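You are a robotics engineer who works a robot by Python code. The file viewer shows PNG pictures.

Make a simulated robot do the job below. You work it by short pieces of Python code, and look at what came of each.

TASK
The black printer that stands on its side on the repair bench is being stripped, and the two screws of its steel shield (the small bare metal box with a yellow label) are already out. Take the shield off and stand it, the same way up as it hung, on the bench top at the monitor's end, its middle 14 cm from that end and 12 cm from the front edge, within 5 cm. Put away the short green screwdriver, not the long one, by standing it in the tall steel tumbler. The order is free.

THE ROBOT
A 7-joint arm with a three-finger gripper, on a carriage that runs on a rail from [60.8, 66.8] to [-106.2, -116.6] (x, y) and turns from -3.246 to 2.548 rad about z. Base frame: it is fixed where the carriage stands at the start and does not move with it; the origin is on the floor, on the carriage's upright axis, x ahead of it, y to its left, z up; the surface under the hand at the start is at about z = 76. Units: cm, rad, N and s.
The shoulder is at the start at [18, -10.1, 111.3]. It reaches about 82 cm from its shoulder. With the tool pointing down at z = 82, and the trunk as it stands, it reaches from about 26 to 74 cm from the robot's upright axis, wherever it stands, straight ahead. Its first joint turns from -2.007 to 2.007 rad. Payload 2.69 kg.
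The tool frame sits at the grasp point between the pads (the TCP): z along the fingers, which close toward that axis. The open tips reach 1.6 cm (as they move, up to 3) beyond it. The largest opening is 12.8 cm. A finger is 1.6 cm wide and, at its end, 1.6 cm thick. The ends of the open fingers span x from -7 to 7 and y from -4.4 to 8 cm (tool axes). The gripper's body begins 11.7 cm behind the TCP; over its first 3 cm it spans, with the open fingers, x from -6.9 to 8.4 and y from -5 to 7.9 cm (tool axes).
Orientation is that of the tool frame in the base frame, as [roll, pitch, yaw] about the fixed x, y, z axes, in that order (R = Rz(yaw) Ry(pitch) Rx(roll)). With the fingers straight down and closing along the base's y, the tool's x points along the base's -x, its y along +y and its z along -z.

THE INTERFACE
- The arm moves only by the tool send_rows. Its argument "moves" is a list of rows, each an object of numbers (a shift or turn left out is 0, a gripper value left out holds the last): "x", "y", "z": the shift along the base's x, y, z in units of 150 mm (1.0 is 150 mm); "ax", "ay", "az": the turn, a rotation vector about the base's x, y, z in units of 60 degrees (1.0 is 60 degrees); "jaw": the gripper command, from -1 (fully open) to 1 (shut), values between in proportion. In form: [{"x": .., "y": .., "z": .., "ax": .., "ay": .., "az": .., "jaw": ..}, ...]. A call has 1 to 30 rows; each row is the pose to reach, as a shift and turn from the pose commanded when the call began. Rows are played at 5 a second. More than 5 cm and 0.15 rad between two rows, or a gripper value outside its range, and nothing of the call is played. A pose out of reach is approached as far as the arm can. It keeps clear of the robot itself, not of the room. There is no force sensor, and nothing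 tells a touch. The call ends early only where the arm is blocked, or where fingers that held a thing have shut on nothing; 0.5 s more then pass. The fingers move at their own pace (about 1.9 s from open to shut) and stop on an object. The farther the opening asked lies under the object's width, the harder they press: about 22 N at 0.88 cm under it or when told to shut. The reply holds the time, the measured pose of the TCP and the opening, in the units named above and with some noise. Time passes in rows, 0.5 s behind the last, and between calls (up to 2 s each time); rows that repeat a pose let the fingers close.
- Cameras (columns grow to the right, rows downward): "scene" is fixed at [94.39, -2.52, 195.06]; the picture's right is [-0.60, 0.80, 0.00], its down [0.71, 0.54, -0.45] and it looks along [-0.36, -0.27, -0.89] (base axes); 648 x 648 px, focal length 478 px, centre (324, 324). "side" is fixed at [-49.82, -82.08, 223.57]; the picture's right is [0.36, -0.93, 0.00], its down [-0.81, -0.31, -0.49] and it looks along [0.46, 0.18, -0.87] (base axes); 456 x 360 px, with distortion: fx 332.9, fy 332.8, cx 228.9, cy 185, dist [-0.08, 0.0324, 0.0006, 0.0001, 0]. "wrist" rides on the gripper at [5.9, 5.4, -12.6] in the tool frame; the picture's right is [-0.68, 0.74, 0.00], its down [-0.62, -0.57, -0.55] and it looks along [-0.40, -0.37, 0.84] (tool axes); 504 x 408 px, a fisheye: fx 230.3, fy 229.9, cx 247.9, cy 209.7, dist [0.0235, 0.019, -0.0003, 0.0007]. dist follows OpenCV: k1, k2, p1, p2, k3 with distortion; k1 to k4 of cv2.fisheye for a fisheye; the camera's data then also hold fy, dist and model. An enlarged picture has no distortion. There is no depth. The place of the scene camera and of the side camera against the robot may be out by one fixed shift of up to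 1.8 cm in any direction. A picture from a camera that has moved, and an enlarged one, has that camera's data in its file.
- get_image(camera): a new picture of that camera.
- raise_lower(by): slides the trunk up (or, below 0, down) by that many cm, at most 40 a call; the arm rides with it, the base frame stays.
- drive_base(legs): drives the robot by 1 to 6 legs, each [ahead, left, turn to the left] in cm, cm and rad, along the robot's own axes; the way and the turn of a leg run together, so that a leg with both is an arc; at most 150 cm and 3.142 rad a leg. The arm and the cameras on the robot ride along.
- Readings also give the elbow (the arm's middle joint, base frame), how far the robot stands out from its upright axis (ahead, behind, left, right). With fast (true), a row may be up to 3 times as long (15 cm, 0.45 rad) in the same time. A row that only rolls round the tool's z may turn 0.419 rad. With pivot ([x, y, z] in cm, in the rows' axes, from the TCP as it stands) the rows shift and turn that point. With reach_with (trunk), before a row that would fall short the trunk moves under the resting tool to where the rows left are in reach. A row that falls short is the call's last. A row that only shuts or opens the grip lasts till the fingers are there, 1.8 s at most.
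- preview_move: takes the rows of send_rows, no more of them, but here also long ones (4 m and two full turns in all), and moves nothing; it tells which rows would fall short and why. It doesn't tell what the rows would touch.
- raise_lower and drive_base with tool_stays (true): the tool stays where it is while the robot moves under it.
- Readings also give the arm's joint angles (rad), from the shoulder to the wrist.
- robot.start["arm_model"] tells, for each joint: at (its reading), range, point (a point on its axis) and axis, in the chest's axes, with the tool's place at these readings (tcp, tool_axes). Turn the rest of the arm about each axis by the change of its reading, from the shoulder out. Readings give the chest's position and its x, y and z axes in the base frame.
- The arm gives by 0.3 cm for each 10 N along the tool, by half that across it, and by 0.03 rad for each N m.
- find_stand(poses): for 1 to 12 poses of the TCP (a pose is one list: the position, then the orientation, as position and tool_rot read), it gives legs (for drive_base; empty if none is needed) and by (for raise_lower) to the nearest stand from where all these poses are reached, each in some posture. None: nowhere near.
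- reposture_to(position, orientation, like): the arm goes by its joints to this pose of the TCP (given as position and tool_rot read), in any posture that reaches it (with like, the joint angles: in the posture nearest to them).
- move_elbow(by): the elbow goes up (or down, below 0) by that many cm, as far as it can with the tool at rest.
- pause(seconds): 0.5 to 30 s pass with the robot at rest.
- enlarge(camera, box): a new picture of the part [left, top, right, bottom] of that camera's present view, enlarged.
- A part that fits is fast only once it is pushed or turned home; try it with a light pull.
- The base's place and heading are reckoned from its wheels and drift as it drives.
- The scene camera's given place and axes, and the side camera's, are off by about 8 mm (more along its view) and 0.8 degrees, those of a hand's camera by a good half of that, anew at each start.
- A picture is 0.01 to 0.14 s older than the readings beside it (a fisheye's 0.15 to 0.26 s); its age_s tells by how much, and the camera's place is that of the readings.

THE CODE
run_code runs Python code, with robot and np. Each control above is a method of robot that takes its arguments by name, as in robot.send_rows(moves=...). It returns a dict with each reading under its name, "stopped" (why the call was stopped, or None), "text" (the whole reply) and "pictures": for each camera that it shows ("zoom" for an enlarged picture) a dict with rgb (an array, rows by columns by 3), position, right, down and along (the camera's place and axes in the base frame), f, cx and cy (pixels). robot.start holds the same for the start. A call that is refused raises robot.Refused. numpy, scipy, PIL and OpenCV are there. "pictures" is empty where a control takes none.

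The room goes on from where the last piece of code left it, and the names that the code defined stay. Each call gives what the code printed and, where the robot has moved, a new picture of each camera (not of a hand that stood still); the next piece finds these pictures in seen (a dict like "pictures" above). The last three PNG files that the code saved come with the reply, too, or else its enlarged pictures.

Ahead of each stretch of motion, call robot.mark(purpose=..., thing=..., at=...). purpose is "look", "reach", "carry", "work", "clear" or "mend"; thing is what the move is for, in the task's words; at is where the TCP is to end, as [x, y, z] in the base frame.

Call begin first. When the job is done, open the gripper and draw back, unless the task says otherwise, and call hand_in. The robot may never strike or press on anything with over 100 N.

Request:
begin()

```text
The code runs in /workdir/runs/start0.
time_s: 0.0
position: [48.95, -33.22, 119.89]
tool_rot: [3.14, 0.002, -3.141]
finger_gap: 12.81
joint angles: [0.7, -0.061, 0.571, 0.604, -1.047, 2.581, -1.686]
elbow: [32.66, -21.12, 135.78]
trunk travel left (down, up): [-75.0, 24.0]
robot x, y, heading: [-0.08, 0.29, -0.004]
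stands out: [83.9, 129.3, 90.5, 140.3]
chest position: [0.06, 0.02, 113.37]
chest axes: [[1.0, 0.0, 0.0], [0.0, 1.0, 0.0], [0.0, 0.0, 1.0]]
at 0 s; pictures: scene, wrist, side
```

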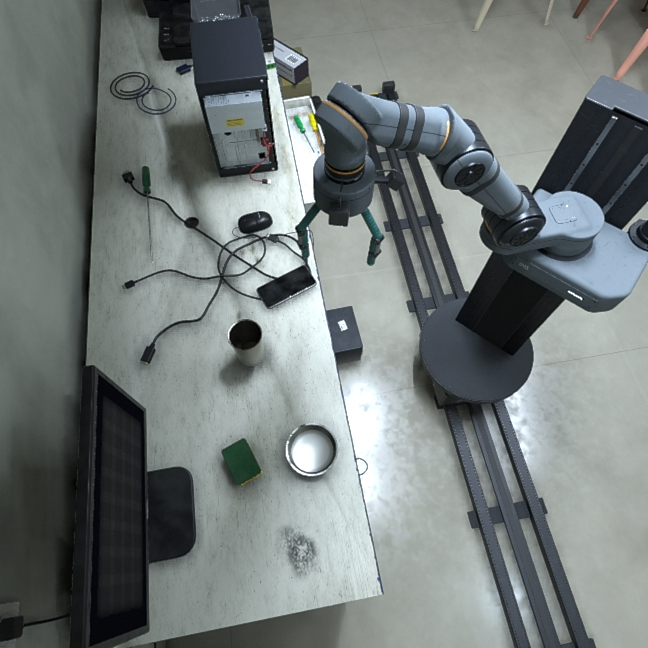

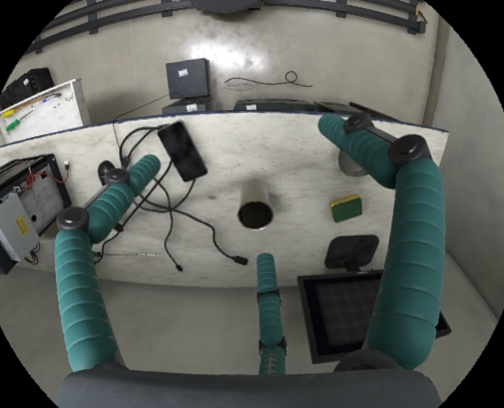

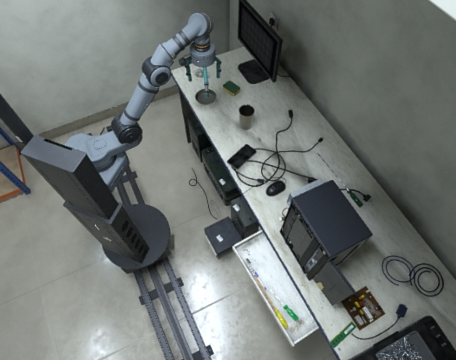

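```python
print(robot.start.keys())
print(robot.start['text'])
print(robot.start['arm_model'])
for k,p in robot.start['pictures'].items():
    print(k,{a:b for a,b in p.items() if a!='rgb'})
r=robot.enlarge(camera='scene',box=[180,60,310,190])
print({a:b for a,b in r['pictures']['zoom'].items() if a!='rgb'}, r['pictures']['zoom']['rgb'].shape)
r=robot.enlarge(camera='scene',box=[260,80,370,190])
r=robot.enlarge(camera='side',box=[225,225,335,350])
```

```text
dict_keys(['stopped', 'text', 'time_s', 'position', 'tool_rot', 'finger_gap', 'joint angles', 'elbow', 'trunk travel left (down, up)', 'robot x, y, heading', 'stands out', 'chest position', 'chest axes', 'pictures', 'arm_model'])
time_s: 0.0
position: [48.95, -33.22, 119.89]
tool_rot: [3.14, 0.002, -3.141]
finger_gap: 12.81
joint angles: [0.7, -0.061, 0.571, 0.604, -1.047, 2.581, -1.686]
elbow: [32.66, -21.12, 135.78]
trunk travel left (down, up): [-75.0, 24.0]
robot x, y, heading: [-0.08, 0.29, -0.004]
stands out: [83.9, 129.3, 90.5, 140.3]
chest position: [0.06, 0.02, 113.37]
chest axes: [[1.0, 0.0, 0.0], [0.0, 1.0, 0.0], [0.0, 0.0, 1.0]]
{'at': [0.70075, -0.06109, 0.57002, 0.60353, -1.04737, 2.58187, -1.68686], 'range': [[-1.95477, 1.95477], [-2.35619, 2.35619], [-0.31416, 2.70526], [0.03491, 2.56563], [-2.86234, 2.86234], [-2.86234, 2.86234], [-3.00197, 3.00197]], 'point': [[6.0, 0.0, -10.0], [18.0, -10.12, -2.0], [18.0, -10.12, 0.0], [32.81, -21.14, 22.28], [37.24, -24.44, 28.41], [48.97, -33.16, 34.54], [48.98, -33.16, 27.54]], 'axis': [[0.0, 0.0, -1.0], [0.0, 0.0, -1.0], [0.5969, 0.8023, 0.0], [0.5969, 0.8023, 0.0], [0.7399, -0.5505, 0.3867], [0.8611, -0.1012, -0.4982], [0.0023, 0.0004, -1.0]], 'slides': [False, False, False, False, False, False, False], 'tcp': [49.03, -33.15, 6.54], 'tool_axes': [[-1.0, 0.0014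, -0.0023], [0.0014, 1.0, 0.0004], [0.0023, 0.0004, -1.0]]}
scene {'position': array([ 94.39,  -2.52, 195.06]), 'right': array([-0.6048,  0.7964,  0.    ]), 'down': array([ 0.7107,  0.5397, -0.4512]), 'along': array([-0.3593, -0.2729, -0.8924]), 'f': 478.0, 'cx': 324.0, 'cy': 324.0, 'age_s': 0.048}
wrist {'position': array([ 43.1 , -27.53, 132.42]), 'right': array([0.6778, 0.7353, 0.0008]), 'down': array([ 0.6141, -0.5667,  0.5493]), 'along': array([ 0.4044, -0.3718, -0.8356]), 'f': 230.3, 'cx': 247.9, 'cy': 209.7, 'fy': 229.9, 'dist': array([ 0.0235,  0.019 , -0.0003,  0.0007]), 'model': 'fisheye', 'age_s': 0.172}
side {'position': array([-49.82, -82.08, 223.57]), 'right': array([ 0.3611, -0.9325,  0.    ]), 'down': array([-0.8121, -0.3144, -0.4915]), 'along': array([ 0.4584,  0.1775, -0.8709]), 'f': 332.9, 'cx': 228.9, 'cy': 185.0, 'fy': 332.8, 'dist': array([-0.08  ,  0.0324,  0.0006,  0.0001,  0.    ]), 'model': 'radial', 'age_s': 0.065}
{'position': array([ 94.39,  -2.52, 195.06]), 'right': array([-0.6048,  0.7964,  0.    ]), 'down': array([ 0.7107,  0.5397, -0.4512]), 'along': array([-0.3593, -0.2729, -0.8924]), 'f': 2382.6, 'cx': 717.8, 'cy': 1315.9, 'age_s': 0.048} (648, 648, 3)
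at 0 s; pictures: 002_zoom.png, 003_zoom.png, 004_zoom.png
```

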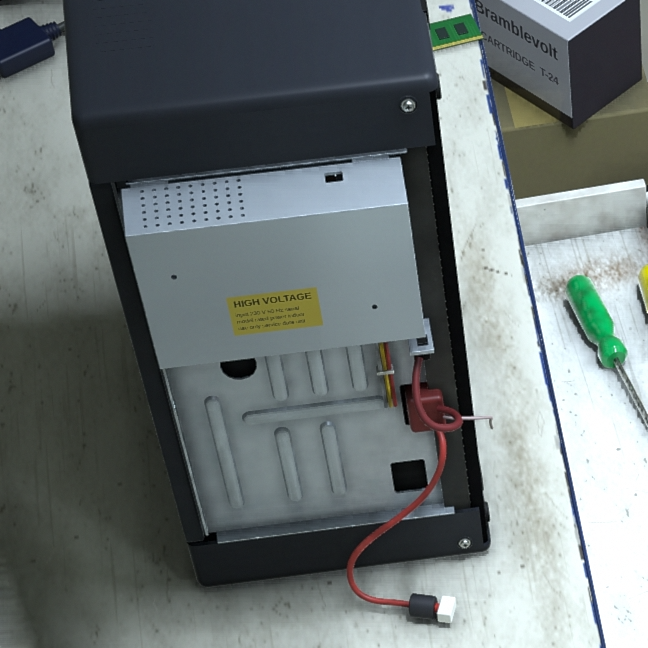

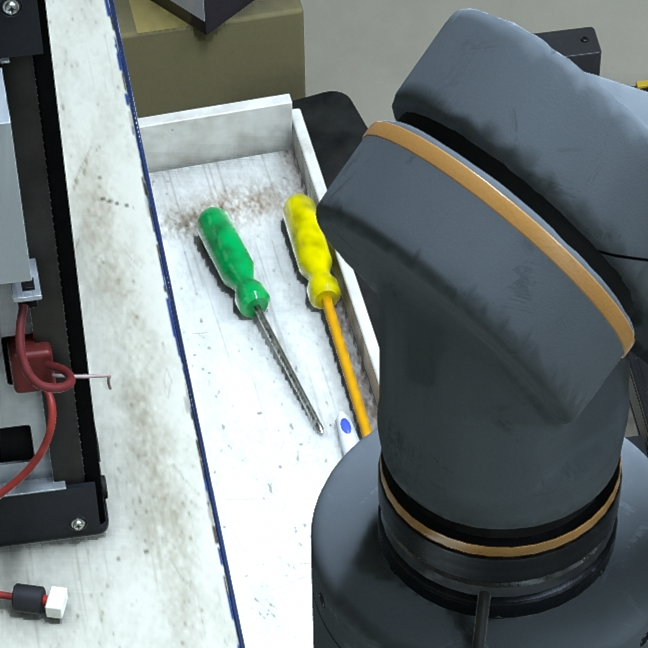

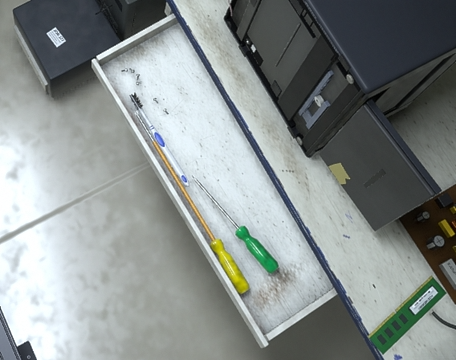

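```python
import cv2
from PIL import Image
from scipy.spatial.transform import Rotation as Rot
np.set_printoptions(precision=3,suppress=True)
Z={}
def zoom(name,cam,box):
    r=robot.enlarge(camera=cam,box=box)
    Z[name]=r['pictures']['zoom']
    p=Z[name]
    print(name,p['rgb'].shape,{a:b for a,b in p.items() if a in('f','cx','cy','model','fy')})
    return p
def ray(p,uv):
    uv=np.array(uv,float).reshape(-1,1,2)
    K=np.array([[p['f'],0,p['cx']],[0,p.get('fy',p['f']),p['cy']],[0,0,1.]])
    m=p.get('model')
    if m=='fisheye': n=cv2.fisheye.undistortPoints(uv,K,np.array(p['dist'],float).reshape(4,1))
    elif m=='radial': n=cv2.undistortPoints(uv,K,np.array(p['dist'],float))
    else: n=(uv-[p['cx'],p['cy']])/[p['f'],p.get('fy',p['f'])]
    n=n.reshape(2)
    d=n[0]*np.array(p['right'])+n[1]*np.array(p['down'])+np.array(p['along'])
    return np.array(p['position'],float),d/np.linalg.norm(d)
def onz(p,uv,z):
    o,d=ray(p,uv); return o+d*(z-o[2])/d[2]
def tri(*obs):
    A=np.zeros((3,3));b=np.zeros(3);rs=[]
    for p,uv in obs:
        o,d=ray(p,uv);M=np.eye(3)-np.outer(d,d);A+=M;b+=M@o;rs.append((o,M))
    x=np.linalg.solve(A,b)
    return x,[round(float(np.linalg.norm(M@(x-o))),2) for o,M in rs]
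def proj(p,X):
    X=np.array(X,float).reshape(-1,3)-p['position']
    c=np.stack([X@p['right'],X@p['down'],X@p['along']],1)
    K=np.array([[p['f'],0,p['cx']],[0,p.get('fy',p['f']),p['cy']],[0,0,1.]])
    m=p.get('model')
    if m=='fisheye':
        r=np.hypot(c[:,0],c[:,1]);th=np.arctan2(r,c[:,2]);k=p['dist']
        td=th*(1+k[0]*th**2+k[1]*th**4+k[2]*th**6+k[3]*th**8)
        return np.stack([K[0,0]*td*c[:,0]/r+K[0,2],K[1,1]*td*c[:,1]/r+K[1,2]],1)
    d=np.array(p['dist'],float) if m=='radial' else np.zeros(5)
    return cv2.projectPoints(c,np.zeros(3),np.zeros(3),K,d)[0].reshape(-1,2)
S0=robot.start['pictures']
zoom('sc_long','scene',[110,155,220,265])
zoom('sd_prn','side',[270,165,385,275])
zoom('wr_prn','wrist',[0,140,120,280])
```

```text
sc_long (648, 648, 3) {'f': 2815.8, 'cx': 1260.7, 'cy': 995.6}
sd_prn (360, 456, 3) {'f': 1066.2, 'cx': -93.3, 'cy': 65.2}
wr_prn (504, 504, 3) {'f': 450.4, 'cx': 780.3, 'cy': 250.9}
at 0 s; pictures: 005_zoom.png, 006_zoom.png, 007_zoom.png
```

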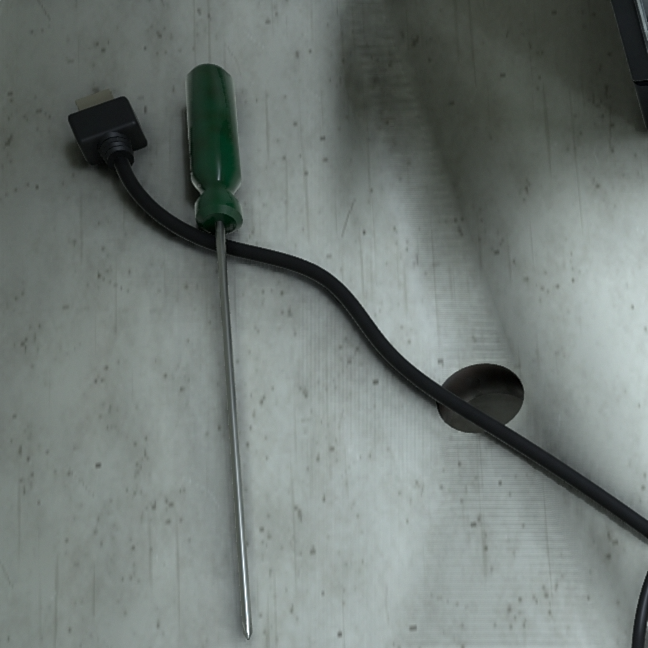

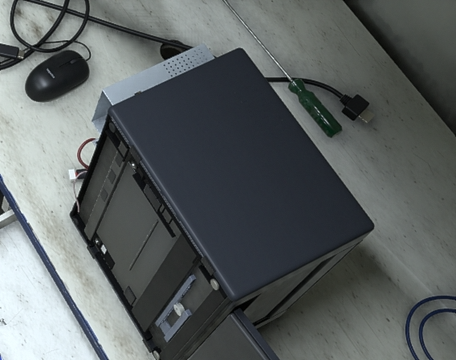

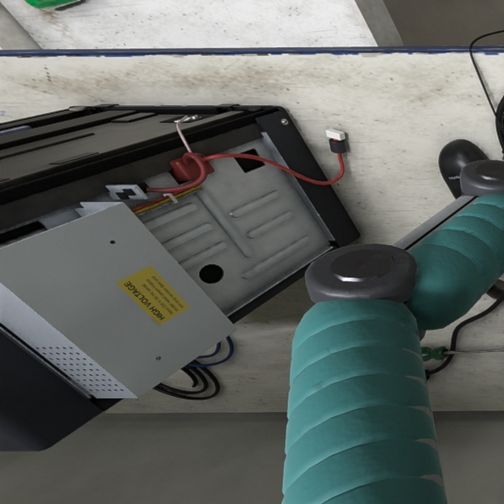

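```python
zoom('sc_sh','scene',[192,72,284,164])
zoom('sd_sh','side',[280,168,345,219])
zoom('wr_sh','wrist',[0,180,70,275])
```

```text
sc_sh (648, 648, 3) {'f': 3366.7, 'cx': 929.7, 'cy': 1775.0}
sd_sh (360, 456, 3) {'f': 2297.6, 'cx': -353.3, 'cy': 120.9}
wr_sh (504, 504, 3) {'f': 651.0, 'cx': 1120.9, 'cy': 169.1}
at 0 s; pictures: 008_zoom.png, 009_zoom.png, 010_zoom.png
```

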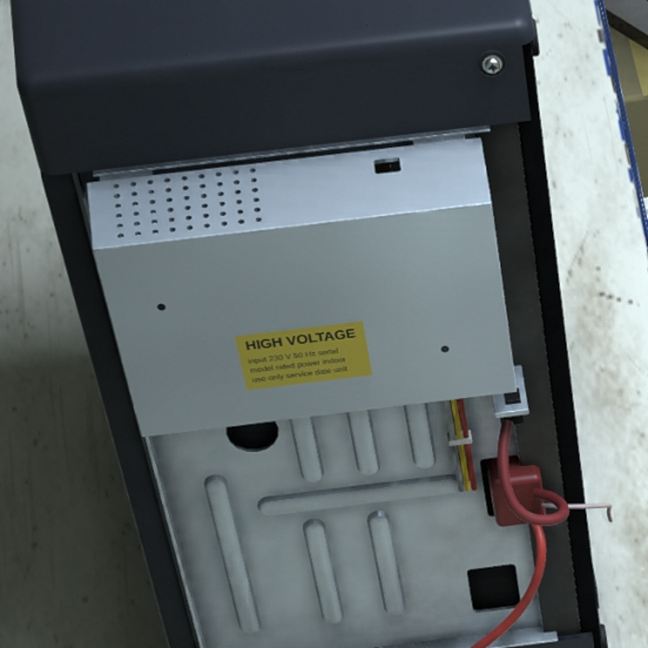

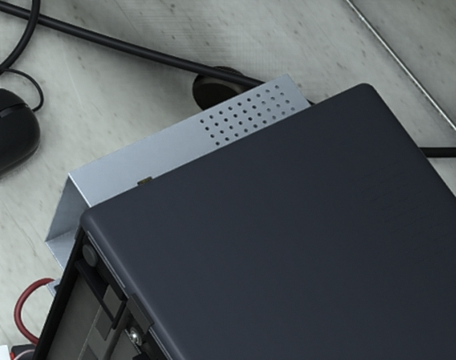

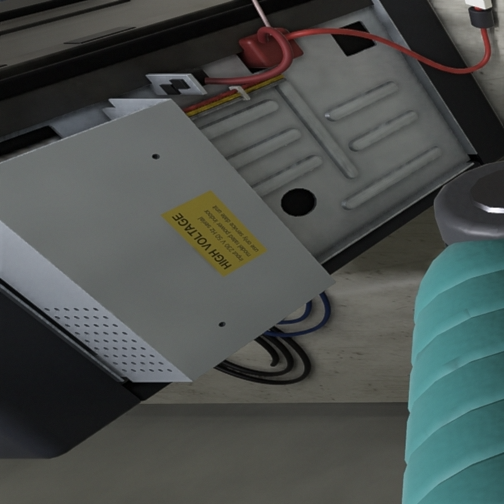

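```python
a,b,c=Z['sc_sh'],Z['sd_sh'],Z['wr_sh']
print('TL',tri((a,(93,249)),(b,(288,73)),(c,(192,381))), tri((a,(93,249)),(b,(288,73))))
print('TR',tri((a,(492,204)),(b,(69,173))))
print('BR',tri((a,(518,391)),(b,(45,240)),(c,(168,98))),tri((a,(518,391)),(b,(45,240))))
print('BL',tri((a,(142,437)),(c,(335,285))))
print('TBL',tri((a,(87,183)),(c,(130,382))))
print('h1',tri((a,(161,307)),(c,(222,324))))
print('h2',tri((a,(445,349)),(c,(156,156))))
p=Z['sc_long'];A=onz(p,(208,66),77);B=onz(p,(248,640),76.3);print(A,B,np.linalg.norm(A-B))
zoom('sc_dr','scene',[275,100,345,170])
zoom('sd_dr','side',[255,275,325,335])
zoom('wr_dr','wrist',[0,70,100,160])
```

```text
TL (array([ 27.945, -92.515, 107.056]), [1.33, 0.23, 1.3]) (array([ 27.432, -92.435, 108.388]), [0.19, 0.19])
TR (array([ 16.445, -82.322, 108.297]), [0.13, 0.13])
BR (array([ 16.898, -82.214,  98.363]), [1.3, 0.17, 1.26]) (array([ 16.449, -82.255,  99.7  ]), [0.14, 0.14])
BL (array([ 27.538, -93.445,  97.65 ]), [1.26, 1.26])
TBL (array([ 24.59 , -96.941, 106.041]), [1.19, 1.19])
h1 (array([ 25.738, -92.719, 103.109]), [1.25, 1.25])
h2 (array([ 17.562, -85.962,  99.145]), [1.23, 1.23])
[  35.979 -121.433   77.   ] [ 61.476 -91.72   76.3  ] 39.158415089512765
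sc_dr (648, 648, 3) {'f': 4424.8, 'cx': 453.6, 'cy': 2073.6}
sd_dr (360, 456, 3) {'f': 1913.0, 'cx': -129.5, 'cy': -520.3}
wr_dr (504, 504, 3) {'f': 266.3, 'cx': 570.9, 'cy': 570.9}
at 0 s; pictures: 011_zoom.png, 012_zoom.png, 013_zoom.png
```

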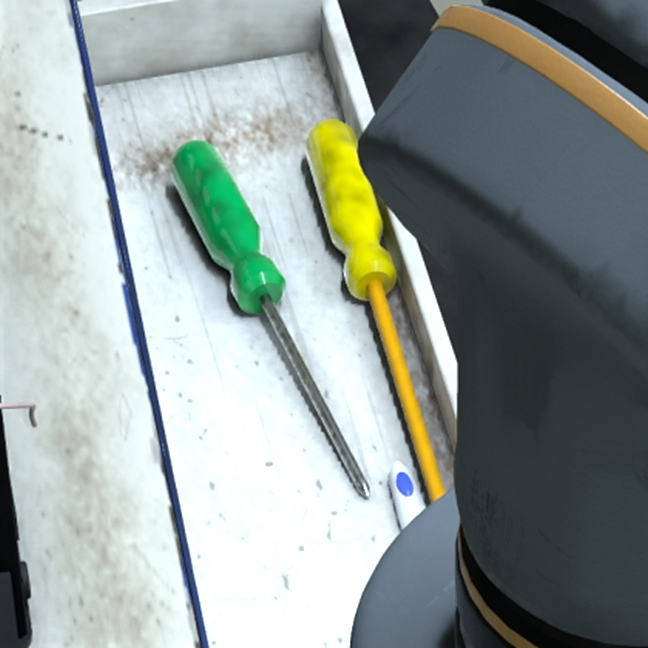

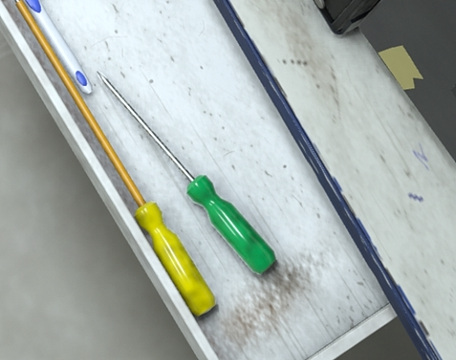

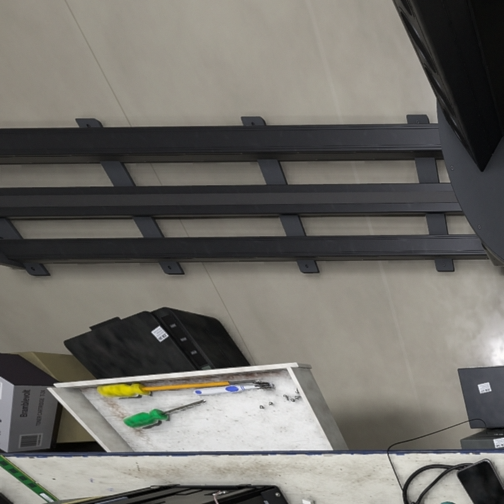

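```python
zoom('sc_tum','scene',[215,255,330,370])
zoom('sd_tum','side',[190,70,290,170])
zoom('wr_tum','wrist',[150,110,290,240])
```

```text
sc_tum (648, 648, 3) {'f': 2693.3, 'cx': 614.2, 'cy': 388.8}
sd_tum (360, 456, 3) {'f': 1179.6, 'cx': 188.1, 'cy': 412.6}
wr_tum (504, 504, 3) {'f': 746.1, 'cx': 357.4, 'cy': 382.0}
at 0 s; pictures: 014_zoom.png, 015_zoom.png, 016_zoom.png
```

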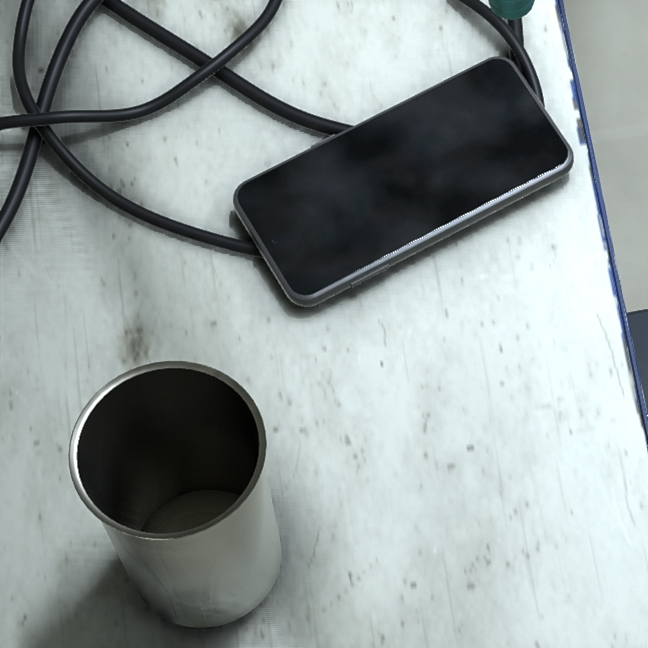

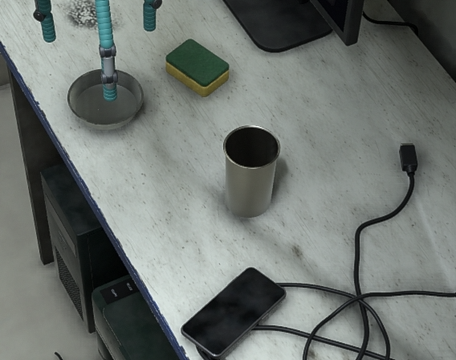

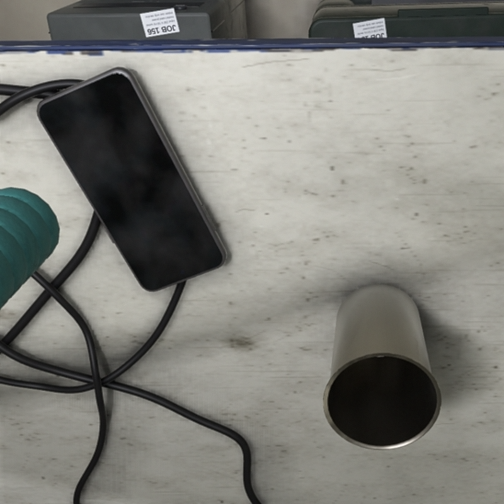

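```python
zoom('sc_end','scene',[200,415,400,615])
zoom('sd_end','side',[160,30,280,125])
zoom('wr_end','wrist',[320,100,460,280])
```

```text
sc_end (648, 648, 3) {'f': 1548.7, 'cx': 401.8, 'cy': -294.8}
sd_end (360, 456, 3) {'f': 1220.4, 'cx': 261.4, 'cy': 580.1}
wr_end (504, 504, 3) {'f': 443.0, 'cx': -123.0, 'cy': 313.8}
at 0 s; pictures: 017_zoom.png, 018_zoom.png, 019_zoom.png
```

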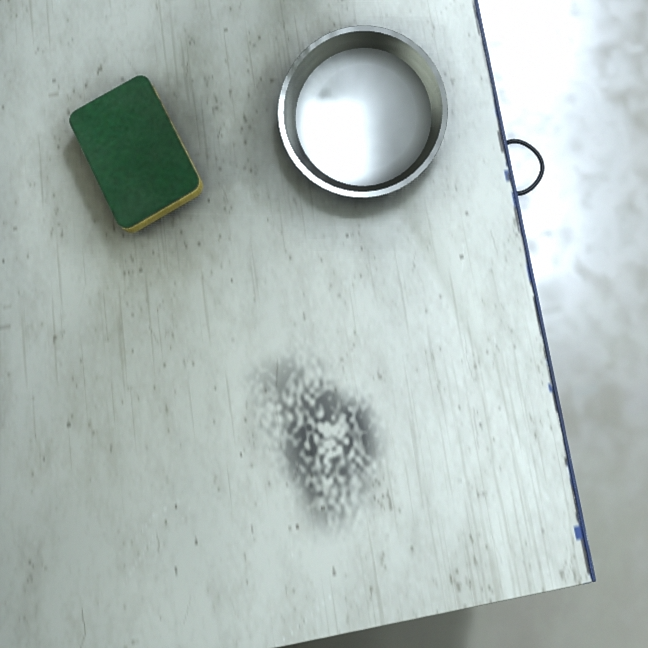

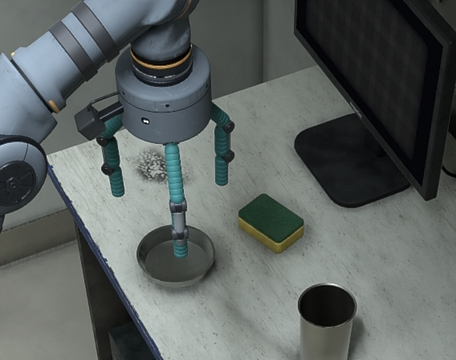

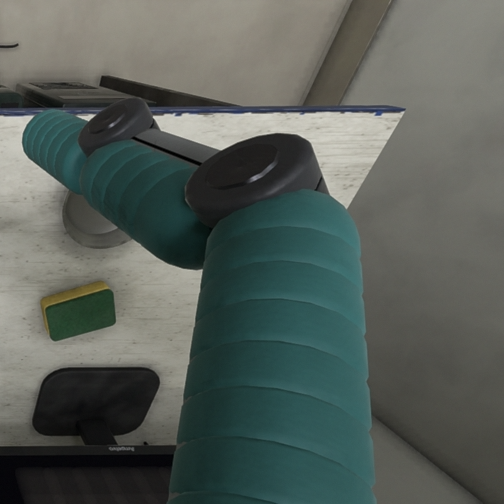

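```python
zoom('sc_fing','scene',[285,170,395,280])
zoom('sc_foot','scene',[205,135,305,235])
zoom('wr_foot','wrist',[20,140,120,225])
```

```text
sc_fing (648, 648, 3) {'f': 2815.8, 'cx': 229.7, 'cy': 907.2}
sc_foot (648, 648, 3) {'f': 3097.3, 'cx': 771.1, 'cy': 1224.7}
wr_foot (504, 504, 3) {'f': 591.3, 'cx': 867.1, 'cy': 356.6}
at 0 s; pictures: 020_zoom.png, 021_zoom.png, 022_zoom.png
```

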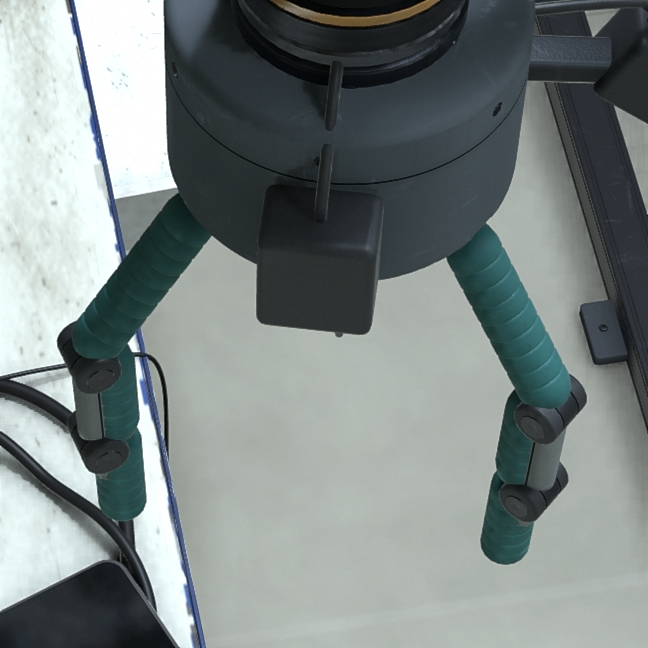

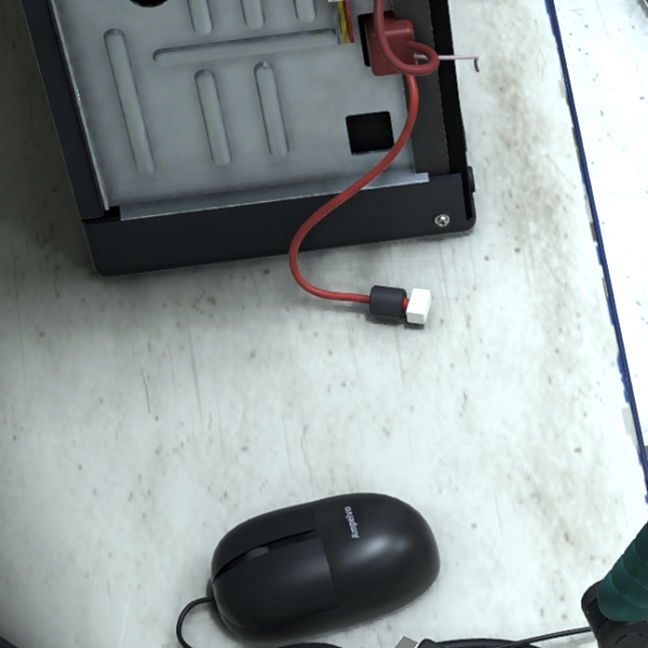

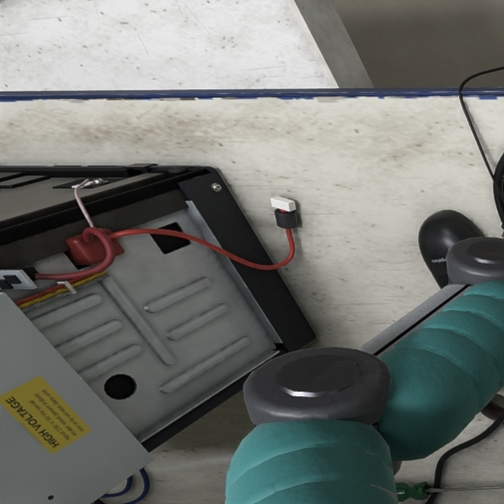

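```python
from scipy.optimize import least_squares
R0=Rot.from_euler('xyz',robot.start['tool_rot']).as_matrix(); P0=np.array([49.0,-33.18,119.9])
for k,p in Z.items():
    p['cam']={'sc':'scene','sd':'side','wr':'wrist'}[k[:2]]
    if p['cam']=='wrist': p['R']=R0; p['grp']='w0'
for k,p in S0.items():
    q=dict(p); q['cam']=k; 
    if k=='wrist': q['R']=R0; q['grp']='w0'
    Z[k+'0']=q
def diag(c):
    c=[np.array([*x,1.]) for x in c]; m=np.cross(np.cross(c[0],c[2]),np.cross(c[1],c[3])); return tuple(m[:2]/m[2])
OBS={
'tum':[('sc_tum',(168,450)),('sd_tum',(251,146)),('wr_tum',(382,401)),('sd_end',(327,305))],
'phone':[('sc_tum',diag([(231,191),(505,52),(576,160),(299,302)])),('sd_tum',diag([(250,265),(289,293),(216,359),(178,329)])),('wr_tum',diag([(35,103),(126,66),(226,262),(144,294)]))],
'stain':[('sc_tum',(135,344)),('sd_tum',(297,252)),('wr_tum',(240,343))],
'cross':[('sc_tum',(40,119)),('sd_tum',(358,296)),('wr_tum',(97,381))],
'sponge':[('sc_end',diag([(66,115),(146,72),(202,186),(123,232)])),('sd_end',diag([(264,192),(306,221),(279,244),(236,213)])),('wr_end',diag([(43,308),(113,287),(117,324),(50,342)]))],
'corner':[('sc_end',(595,581)),('wr_end',(406,109))],
'TL':[('sc_sh',(93,249)),('sd_sh',(288,73)),('wr_sh',(192,381))],
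'TR':[('sc_sh',(492,204)),('sd_sh',(69,173))],
'BR':[('sc_sh',(518,391)),('sd_sh',(45,240)),('wr_sh',(168,98))],
'BL':[('sc_sh',(142,437)),('wr_sh',(335,285))],
'TBL':[('sc_sh',(87,183)),('wr_sh',(130,382))],
'h1':[('sc_sh',(161,307)),('wr_sh',(222,324))],
'h2':[('sc_sh',(445,349)),('wr_sh',(156,156))],
'tip':[('sc_dr',(367,497)),('sd_dr',(97,72)),('wr_dr',(203,401))],
'junc':[('sc_dr',(265,299)),('sd_dr',(193,181)),('wr_dr',(167,413))],
'pscrew':[('sc_foot',(442,220)),('wr_foot',(216,187))],
'phole':[('sc_foot',(369,132)),('wr_foot',(171,237))],
'conn':[('sc_foot',(419,303)),('wr_foot',(283,205))],
'f1':[('sc_fing',(504,548)),('sd_end',(118,192))],
'f2':[('sc_fing',(123,505)),('sd_end',(222,181))],
}
def corr(p,C):
    q=dict(p); c=C[p['cam']]
    if p['cam']=='wrist':
        R=p['R']; dR=Rot.from_rotvec(R@c[3:]).as_matrix(); dt=R@c[:3]
        g=C.get(p.get('grp'))
        if g is not None: dR=Rot.from_rotvec(g[3:]).as_matrix()@dR; dt=dt+g[:3]
    else:
        dR=Rot.from_rotvec(c[3:]).as_matrix(); dt=c[:3]+C['sh'][:3]
    q['position']=p['position']+dt
    for k in('right','down','along'): q[k]=dR@p[k]
    return q
print(tri((Z['sc_fing'],(504,548)),(Z['sd_end'],(118,192))),tri((Z['sc_fing'],(123,505)),(Z['sd_end'],(222,181))))
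for t in [(0,7.2,1.2),(-6.24,-3.6,1.2),(6.24,-3.6,1.2)]:
    X=P0+R0@t; print(X,proj(Z['sc_fing'],X),proj(Z['sd_end'],X),proj(S0['wrist'],X))
```

```text
(array([ 48.312, -26.097, 119.713]), [0.3, 0.3]) (array([ 54.459, -36.886, 119.752]), [0.23, 0.23])
[ 48.998 -25.978 118.711] [[501.564 582.615]] [[122.924 194.186]] [[330.344 132.862]]
[ 55.245 -36.774 118.707] [[118.822 542.511]] [[225.757 182.809]] [[264.089 268.34 ]]
[ 42.765 -36.782 118.682] [[345.106 299.846]] [[185.607 254.176]] [[145.73  173.351]]
at 0 s; pictures: none, as the robot has not moved
```

```python
PRI=[lambda P:(P['f1']-(P0+R0@[0,7.2,1.2]))/[.15,.15,.4],
     lambda P:(P['f2']-(P0+R0@[-6.24,-3.6,1.2]))/[.15,.15,.4],
     lambda P:[(P['stain'][2]-76)/.4,(P['stain'][2]-P['corner'][2])/.1,(P['TL'][2]-P['TR'][2])/.1,(P['BL'][2]-P['BR'][2])/.1],
     lambda P:np.r_[(P['TL']-P['BL'])[:2],(P['TR']-P['BR'])[:2]]/.15]
def bundle(verbose=True):
    global C,PT
    grps=sorted({Z[n]['grp'] for o in OBS.values() for n,_ in o if 'grp' in Z[n]})
    cams=['scene','side','wrist','sh']+grps
    sig={'scene':[.7]*3+[.01]*3,'side':[.7]*3+[.01]*3,'wrist':[.35]*3+[.006]*3,'sh':[.8]*3+[1]*3}
    for g in grps: sig[g]=[.1]*3+[.002]*3
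    sig.update(globals().get('SIGX',{}))
    names=list(OBS)
    x0=np.r_[np.zeros(6*len(cams)),np.concatenate([tri(*[(Z[n],uv) for n,uv in OBS[k]])[0] for k in names])]
    def unpack(x):
        return {c:x[6*i:6*i+6] for i,c in enumerate(cams)},{k:x[6*len(cams)+3*i:][:3] for i,k in enumerate(names)}
    def res(x,show=False):
        C,P=unpack(x); r=[C[c]/sig[c] for c in cams]; cache={}
        for k in names:
            es=[]
            for n,uv in OBS[k]:
                if n not in cache: cache[n]=corr(Z[n],C)
                e=proj(cache[n],P[k])[0]-uv; r.append(e/1.5); es.append(round(float(np.linalg.norm(e)),1))
            if show: print(k,P[k],'uv',np.array([P[k]@U,P[k]@V]),es)
        r+=[np.array(f(P)) for f in PRI]
        return np.concatenate(r)
    s=least_squares(res,x0,loss='soft_l1',x_scale='jac')
    C,PT=unpack(s.x)
    if verbose:
        res(s.x,True)
        for c in cams: print(c,C[c][:3],np.degrees(C[c][3:]))
U=np.array([167,183.4,0]);U/=np.linalg.norm(U);V=np.array([U[1],-U[0],0]);W=np.array([0,0,1.])
bundle()
def cz(n): return corr(Z[n],C)
def uvz(X): return np.array([X@U,X@V,X[2]])
def xyz(u,v,z): return u*U+v*V+z*W
```

```text
tum [ 67.264 -47.585  88.506] uv [10.103 81.772] [0.5, 0.7, 0.8, 0.1]
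phone [ 45.615 -53.11   77.356] uv [-8.557 69.485] [0.8, 0.7, 1.1]
stain [ 60.695 -58.153  75.89 ] uv [-2.134 84.03 ] [0.2, 0.9, 0.9]
cross [ 54.531 -69.776  77.725] uv [-14.878  87.298] [1.0, 1.6, 4.2]
sponge [ 90.094 -30.248  78.646] uv [38.293 86.98 ] [0.8, 0.9, 0.8]
corner [92.133 12.598 75.88 ] uv [71.346 59.641] [0.3, 0.4]
TL [ 28.501 -92.805 106.539] uv [-49.43   83.557] [0.5, 0.1, 0.2]
TR [ 17.374 -82.552 106.522] uv [-49.341  68.426] [0.2, 0.3]
BR [ 17.357 -82.52   97.758] uv [-49.328  68.392] [0.9, 0.6, 0.6]
BL [ 28.552 -92.744  97.763] uv [-49.35   83.553] [0.9, 2.1]
TBL [ 26.02  -95.46  106.627] uv [-53.064  83.509] [1.1, 1.1]
h1 [ 27.061 -91.463 103.645] uv [-49.408  81.588] [0.3, 0.3]
h2 [ 19.318 -84.307 100.155] uv [-49.33   71.045] [0.6, 0.5]
tip [-10.738 -87.401  63.37 ] uv [-71.853  50.906] [0.4, 0.3, 3.2]
junc [-16.234 -97.044  64.057] uv [-82.683  53.333] [0.5, 0.1, 4.6]
pscrew [ 14.263 -84.699  77.676] uv [-53.023  67.572] [0.0, 0.1]
phole [ 15.568 -87.672  82.709] uv [-54.343  70.538] [0.6, 0.8]
conn [ 19.1   -82.103  77.595] uv [-47.847  69.4  ] [0.6, 0.9]
f1 [ 48.986 -25.945 118.54 ] uv [13.798 53.688] [0.1, 0.5]
f2 [ 55.23  -36.774 118.518] uv [ 9.994 65.596] [0.1, 0.3]
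scene [ 0.024 -0.018  0.239] [ 0.538 -0.452  0.396]
side [ 0.195  0.266 -0.156] [-0.377  0.168 -0.146]
wrist [-0.096 -0.319 -0.721] [-0.017  0.014  0.013]
sh [0.296 0.326 0.097] [0. 0. 0.]
w0 [ 0.008 -0.02   0.027] [ 0.002  0.002 -0.001]
at 0 s; pictures: none, as the robot has not moved
```

```python
def T(*o):
    x,e=tri(*[(cz(n),uv) for n,uv in o]); return uvz(x),e
def OZ(n,uv,z): return uvz(onz(cz(n),uv,z))
print('green end',T(('sc_dr',(194,155)),('sd_dr',(265,267))))
print('green neck',T(('sc_dr',(247,263)),('sd_dr',(210,201))))
print('yellow end',T(('sc_dr',(329,136)),('sd_dr',(206,310))))
print('yellow junc',T(('sc_dr',(374,284)),('sd_dr',(142,206))))
for uv in [(78,10),(125,260),(203,640)]: print('edge sc',OZ('sc_dr',uv,75.9))
for uv in [(222,2),(330,185),(436,355)]: print('edge sd',OZ('sd_dr',uv,75.9))
for uv in [(479,3),(540,310),(595,581),(280,646)]: print('edge end',OZ('sc_end',uv,75.9))
print('drawer corner',T(('sc_dr',(337,0)),('sd_dr',(215,360))))
print('printer top',T(('sc_sh',(18,85)),('sd_sh',(370,84))),T(('sc_sh',(533,25)),('sd_sh',(82,212))))
for uv in [(238,303),(374,226)]: print('prn back',OZ('sd_prn',uv,111.5))
print('bowl',T(('sc_end',(363,111)),('sd_tum',(105,97))))
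for uv in [(70,450),(267,445),(170,361),(165,539),(78,450),(259,445)]: print('rim',OZ('sc_tum',uv,88.5))
print('knuckles',[ (R0.T@(tri((cz('sc_fing'),a),(cz('sd_end'),b))[0]-P0)) for a,b in [((90,360),(227,126)),((98,443),(226,156)),((533,492),(110,168))]])
zoom('sd_h','side',[268,295,312,332]);Z['sd_h']['cam']='side'
zoom('sc_h','scene',[287,108,323,144]);Z['sc_h']['cam']='scene'
```

```text
green end (array([-90.654,  54.957,  64.74 ]), [0.09, 0.09])
green neck (array([-84.578,  53.736,  64.304]), [0.04, 0.04])
yellow end (array([-91.203,  49.241,  64.431]), [0.01, 0.01])
yellow junc (array([-82.499,  48.762,  64.292]), [0.05, 0.05])
edge sc [-86.338  59.71   75.9  ]
edge sc [-72.564  59.843  75.9  ]
edge sc [-53.323  59.798  75.9  ]
edge sd [-73.275  59.548  75.9  ]
edge sd [-88.212  59.585  75.9  ]
edge sd [-101.135   59.975   75.9  ]
edge end [31.164 59.539 75.9  ]
edge end [54.04  59.634 75.9  ]
edge end [71.355 59.629 75.9  ]
edge end [71.363 81.026 75.9  ]
drawer corner (array([-94.608,  47.798,  68.043]), [0.48, 0.48])
printer top (array([-53.632,  85.139, 110.548]), [0.04, 0.04]) (array([-53.353,  65.935, 110.815]), [0.02, 0.02])
prn back [-79.798  65.609 111.5  ]
prn back [-79.372  84.254 111.5  ]
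bowl (array([38.296, 69.936, 78.197]), [0.02, 0.02])
rim [ 9.345 86.01  88.5  ]
rim [10.599 77.507 88.5  ]
rim [ 5.761 81.259 88.5  ]
rim [14.271 82.356 88.5  ]
rim [ 9.405 85.666 88.5  ]
rim [10.538 77.852 88.5  ]
knuckles [array([-6.794, -4.159, -6.447]), array([-6.689, -4.061, -2.15 ]), array([ 0.151,  7.858, -2.175])]
sd_h (360, 456, 3) {'f': 3090.8, 'cx': -348.0, 'cy': -1030.6}
sc_h (648, 648, 3) {'f': 7647.7, 'cx': 628.0, 'cy': 3492.0}
at 0 s; pictures: 023_zoom.png, 024_zoom.png
```

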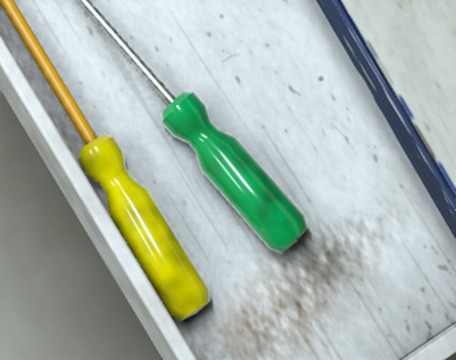

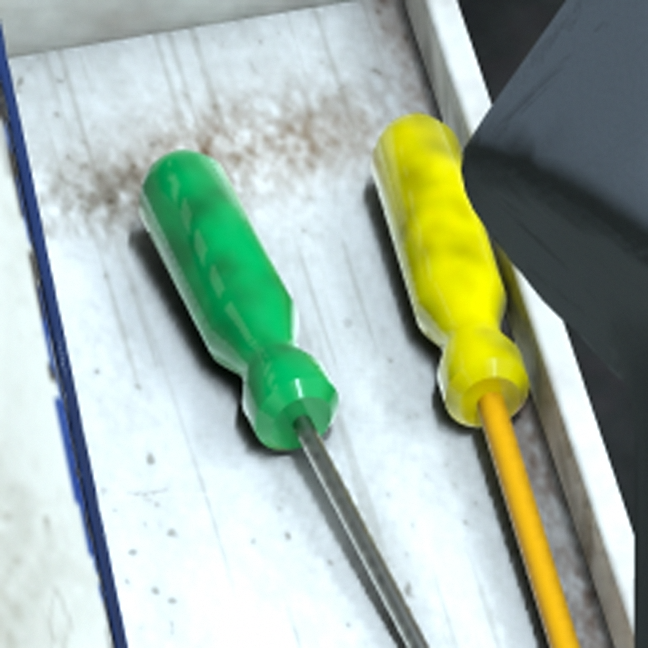

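```python
AM=robot.start['arm_model']
def fk(q):
    R=np.eye(3);t=np.zeros(3);pts=[]
    for i in range(7):
        a=np.array(AM['axis'][i]);a=a/np.linalg.norm(a);p=np.array(AM['point'][i]);pts.append(R@p+t)
        Ri=Rot.from_rotvec(a*(q[i]-AM['at'][i])).as_matrix()
        t=t+R@(p-Ri@p);R=R@Ri
    Rt=Rot.from_matrix(np.array(AM['tool_axes']).T).as_matrix()
    return R@np.array(AM['tcp'])+t,R@Rt,pts
LO,HI=np.array(AM['range']).T
def ik(P,R,chest,q0):
    def f(q):
        p,r,_=fk(q); return np.r_[p+chest-P,30*Rot.from_matrix(r@R.T).as_rotvec(),0.5*(q-q0)]
    s=least_squares(f,np.clip(q0,LO+1e-3,HI-1e-3),bounds=(LO,HI)); return s.x,np.linalg.norm(s.fun[:6])
def frame(z,y):
    z=np.array(z,float);z/=np.linalg.norm(z);y=np.array(y,float);y=y-z*(y@z);y/=np.linalg.norm(y);return np.stack([np.cross(y,z),y,z],1)
def follow(P0_,R0_,P1,R1,chest,q,n=12):
    rv=Rot.from_matrix(R1@R0_.T).as_rotvec();worst=0
    for s in np.linspace(0,1,n+1)[1:]:
        q,e=ik(P0_+s*(P1-P0_),Rot.from_rotvec(s*rv).as_matrix()@R0_,chest,q);worst=max(worst,e)
    print(q,round(worst,2),'elbow',uvz(fk(q)[2][3]+chest),'wrist',uvz(fk(q)[2][5]+chest));return q
d=PT['tip']-PT['junc'];d[2]=0;d/=np.linalg.norm(d)
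Rg=frame(-W,np.cross(-W,-d));print(uvz(Rg[:,0]),uvz(Rg[:,1]))
q=np.array(AM['at']);ch=xyz(-60,0,113.4)
Pg=xyz(-86.8,55,66.3)
q=follow(P0-60*U,R0,Pg,Rg,ch,q)
Pl=xyz(-86,50,90);q=follow(Pg,Rg,Pl,Rg,ch,q)
Rh=frame(V,-U);Pm=xyz(-45,55,110);q1=follow(Pl,Rg,Pm,Rh,ch,q)
ch2=xyz(-15,0,113.4);Pt=xyz(10,81.8,108);q=follow(Pm+45*U,Rh,Pt,Rh,ch2,q1)
Pt2=xyz(10,81.8,92);q=follow(Pt,Rh,Pt2,Rh,ch2,q)
Rs=frame(V*np.cos(.5)-W*np.sin(.5),-U);Ps=xyz(-49.5,60,107);q=follow(Pt2,Rh,Ps,Rs,ch2,q)
def pose(P,R): return [*map(float,P),*map(float,Rot.from_matrix(R).as_euler('xyz'))]
print(robot.find_stand(poses=[pose(Pg,Rg),pose(Pl,Rg)])['text'])
```

```text
[-0.976  0.219  0.   ] [-0.219 -0.976  0.   ]
[ 1.222  0.088  1.47   1.152 -0.154  0.602 -2.516] 0.04 elbow [-78.878  42.681 112.794] wrist [-86.784  54.993  94.304]
[ 1.233  0.124  0.691  1.735 -0.217  0.832 -2.627] 0.0 elbow [-75.588  35.378 133.289] wrist [-85.994  50.003 117.999]
[-0.921  1.852  0.689  2.456  0.426 -1.916 -2.524] 0.03 elbow [-44.337  23.631 133.331] wrist [-44.998  27.002 110.004]
[-0.38   0.959  1.042  1.475  0.5   -1.12  -2.952] 0.0 elbow [  7.387  37.52  124.854] wrist [ 10.004  53.797 107.996]
[-0.303  0.865  1.514  1.182  0.572 -1.336 -2.85 ] 0.0 elbow [  7.68   40.777 111.517] wrist [10.006 53.799 91.998]
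[ 0.795  1.128  0.687  1.615 -1.427 -1.135 -1.842] 0.01 elbow [-31.245  27.997 133.37 ] wrist [-49.491  35.421 120.413]
legs: [[-44.86, -49.27, 0.0]]
by: -10.0
at 0 s; pictures: scene, wrist, side
```

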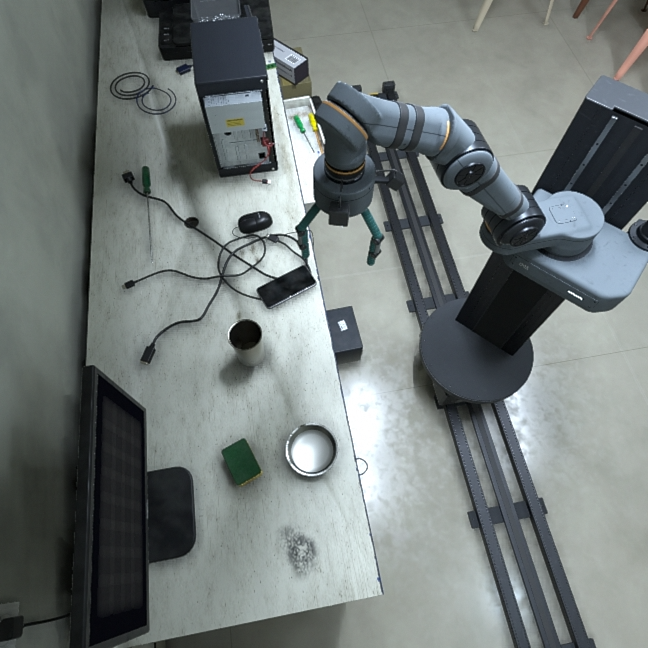

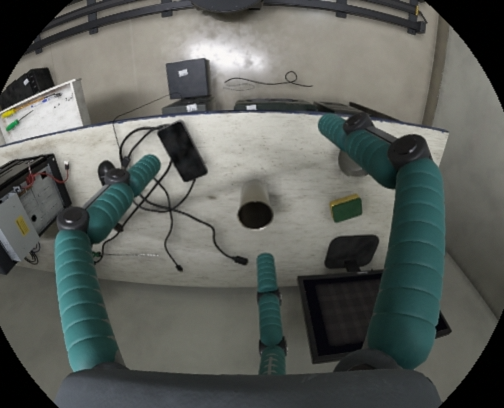

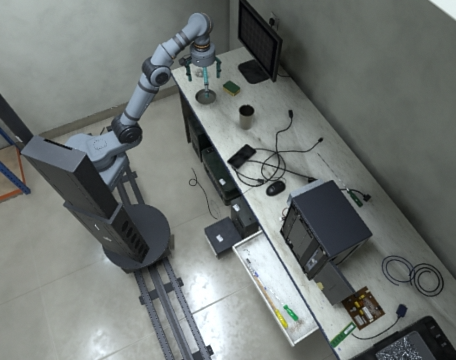

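```python
robot.mark(purpose='reach',thing='short green screwdriver',at=[float(x) for x in Pg])
r=robot.drive_base(legs=[[float(-59*U[0]),float(-59*U[1]),0.0]])
print(r['text'])
LAST=r
NG=[0]
def zoom(name,cam,box):
    r=robot.enlarge(camera=cam,box=box); p=r['pictures']['zoom']; p['cam']=cam
    if cam=='wrist':
        p['R']=Rot.from_euler('xyz',LAST['tool_rot']).as_matrix(); p['P']=np.array(LAST['position']); p['grp']='w%d'%NG[0]
    Z[name]=p; print(name,p['rgb'].shape,p['f'])
NG[0]=1
print(uvz(np.array(r['position'])))
```

```text
time_s: 3.7
position: [9.31, -76.69, 119.89]
tool_rot: [3.14, 0.004, -3.14]
finger_gap: 12.81
joint angles: [0.7, -0.061, 0.571, 0.604, -1.047, 2.581, -1.686]
elbow: [-7.22, -64.85, 135.65]
trunk travel left (down, up): [-75.0, 24.0]
robot x, y, heading: [-40.02, -43.8, -0.003]
stands out: [123.9, 89.6, 134.1, 96.5]
chest position: [-39.87, -43.73, 113.3]
chest axes: [[1.0, 0.0015, 0.0004], [-0.0015, 1.0, 0.0001], [-0.0004, -0.0001, 1.0]]
[-50.436  58.517 119.89 ]
at 4 s; pictures: scene, wrist, side
```

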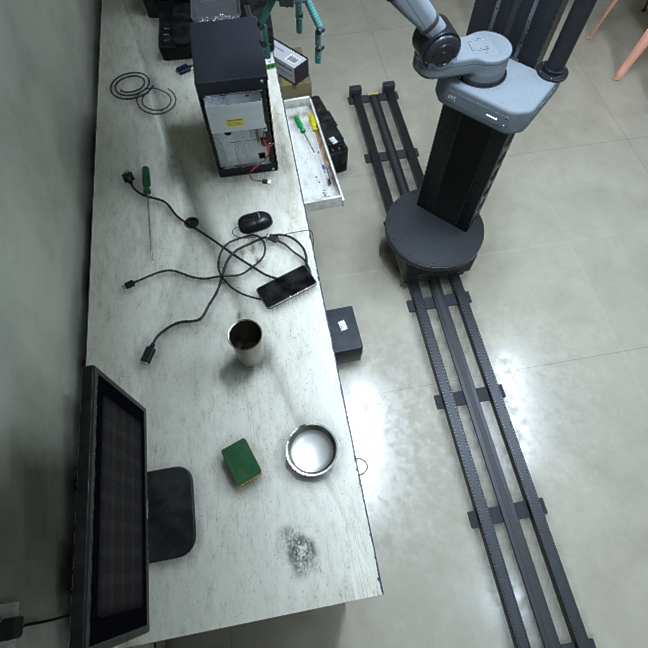

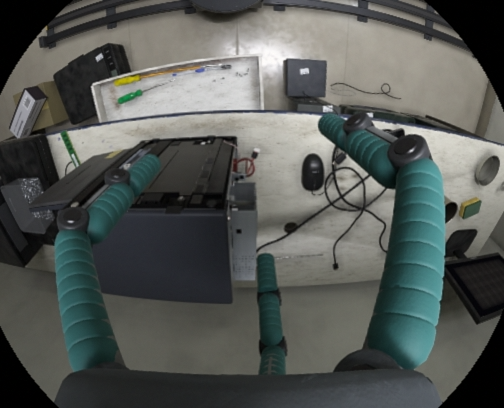

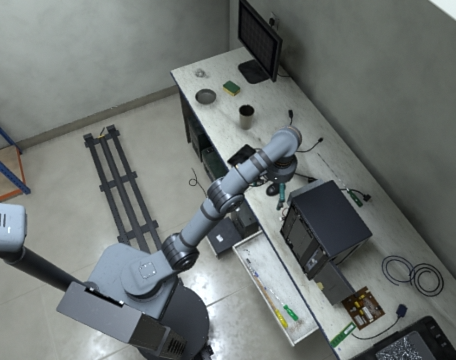

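```python
zoom('w1_sh','wrist',[205,145,285,225])
zoom('w1_top','wrist',[200,200,290,290])
zoom('w1_dr','wrist',[100,55,190,125])
```

```text
w1_sh (504, 504, 3) 1401.0
w1_top (504, 504, 3) 1225.7
w1_dr (504, 504, 3) 833.4
at 4 s; pictures: 029_zoom.png, 030_zoom.png, 031_zoom.png
```

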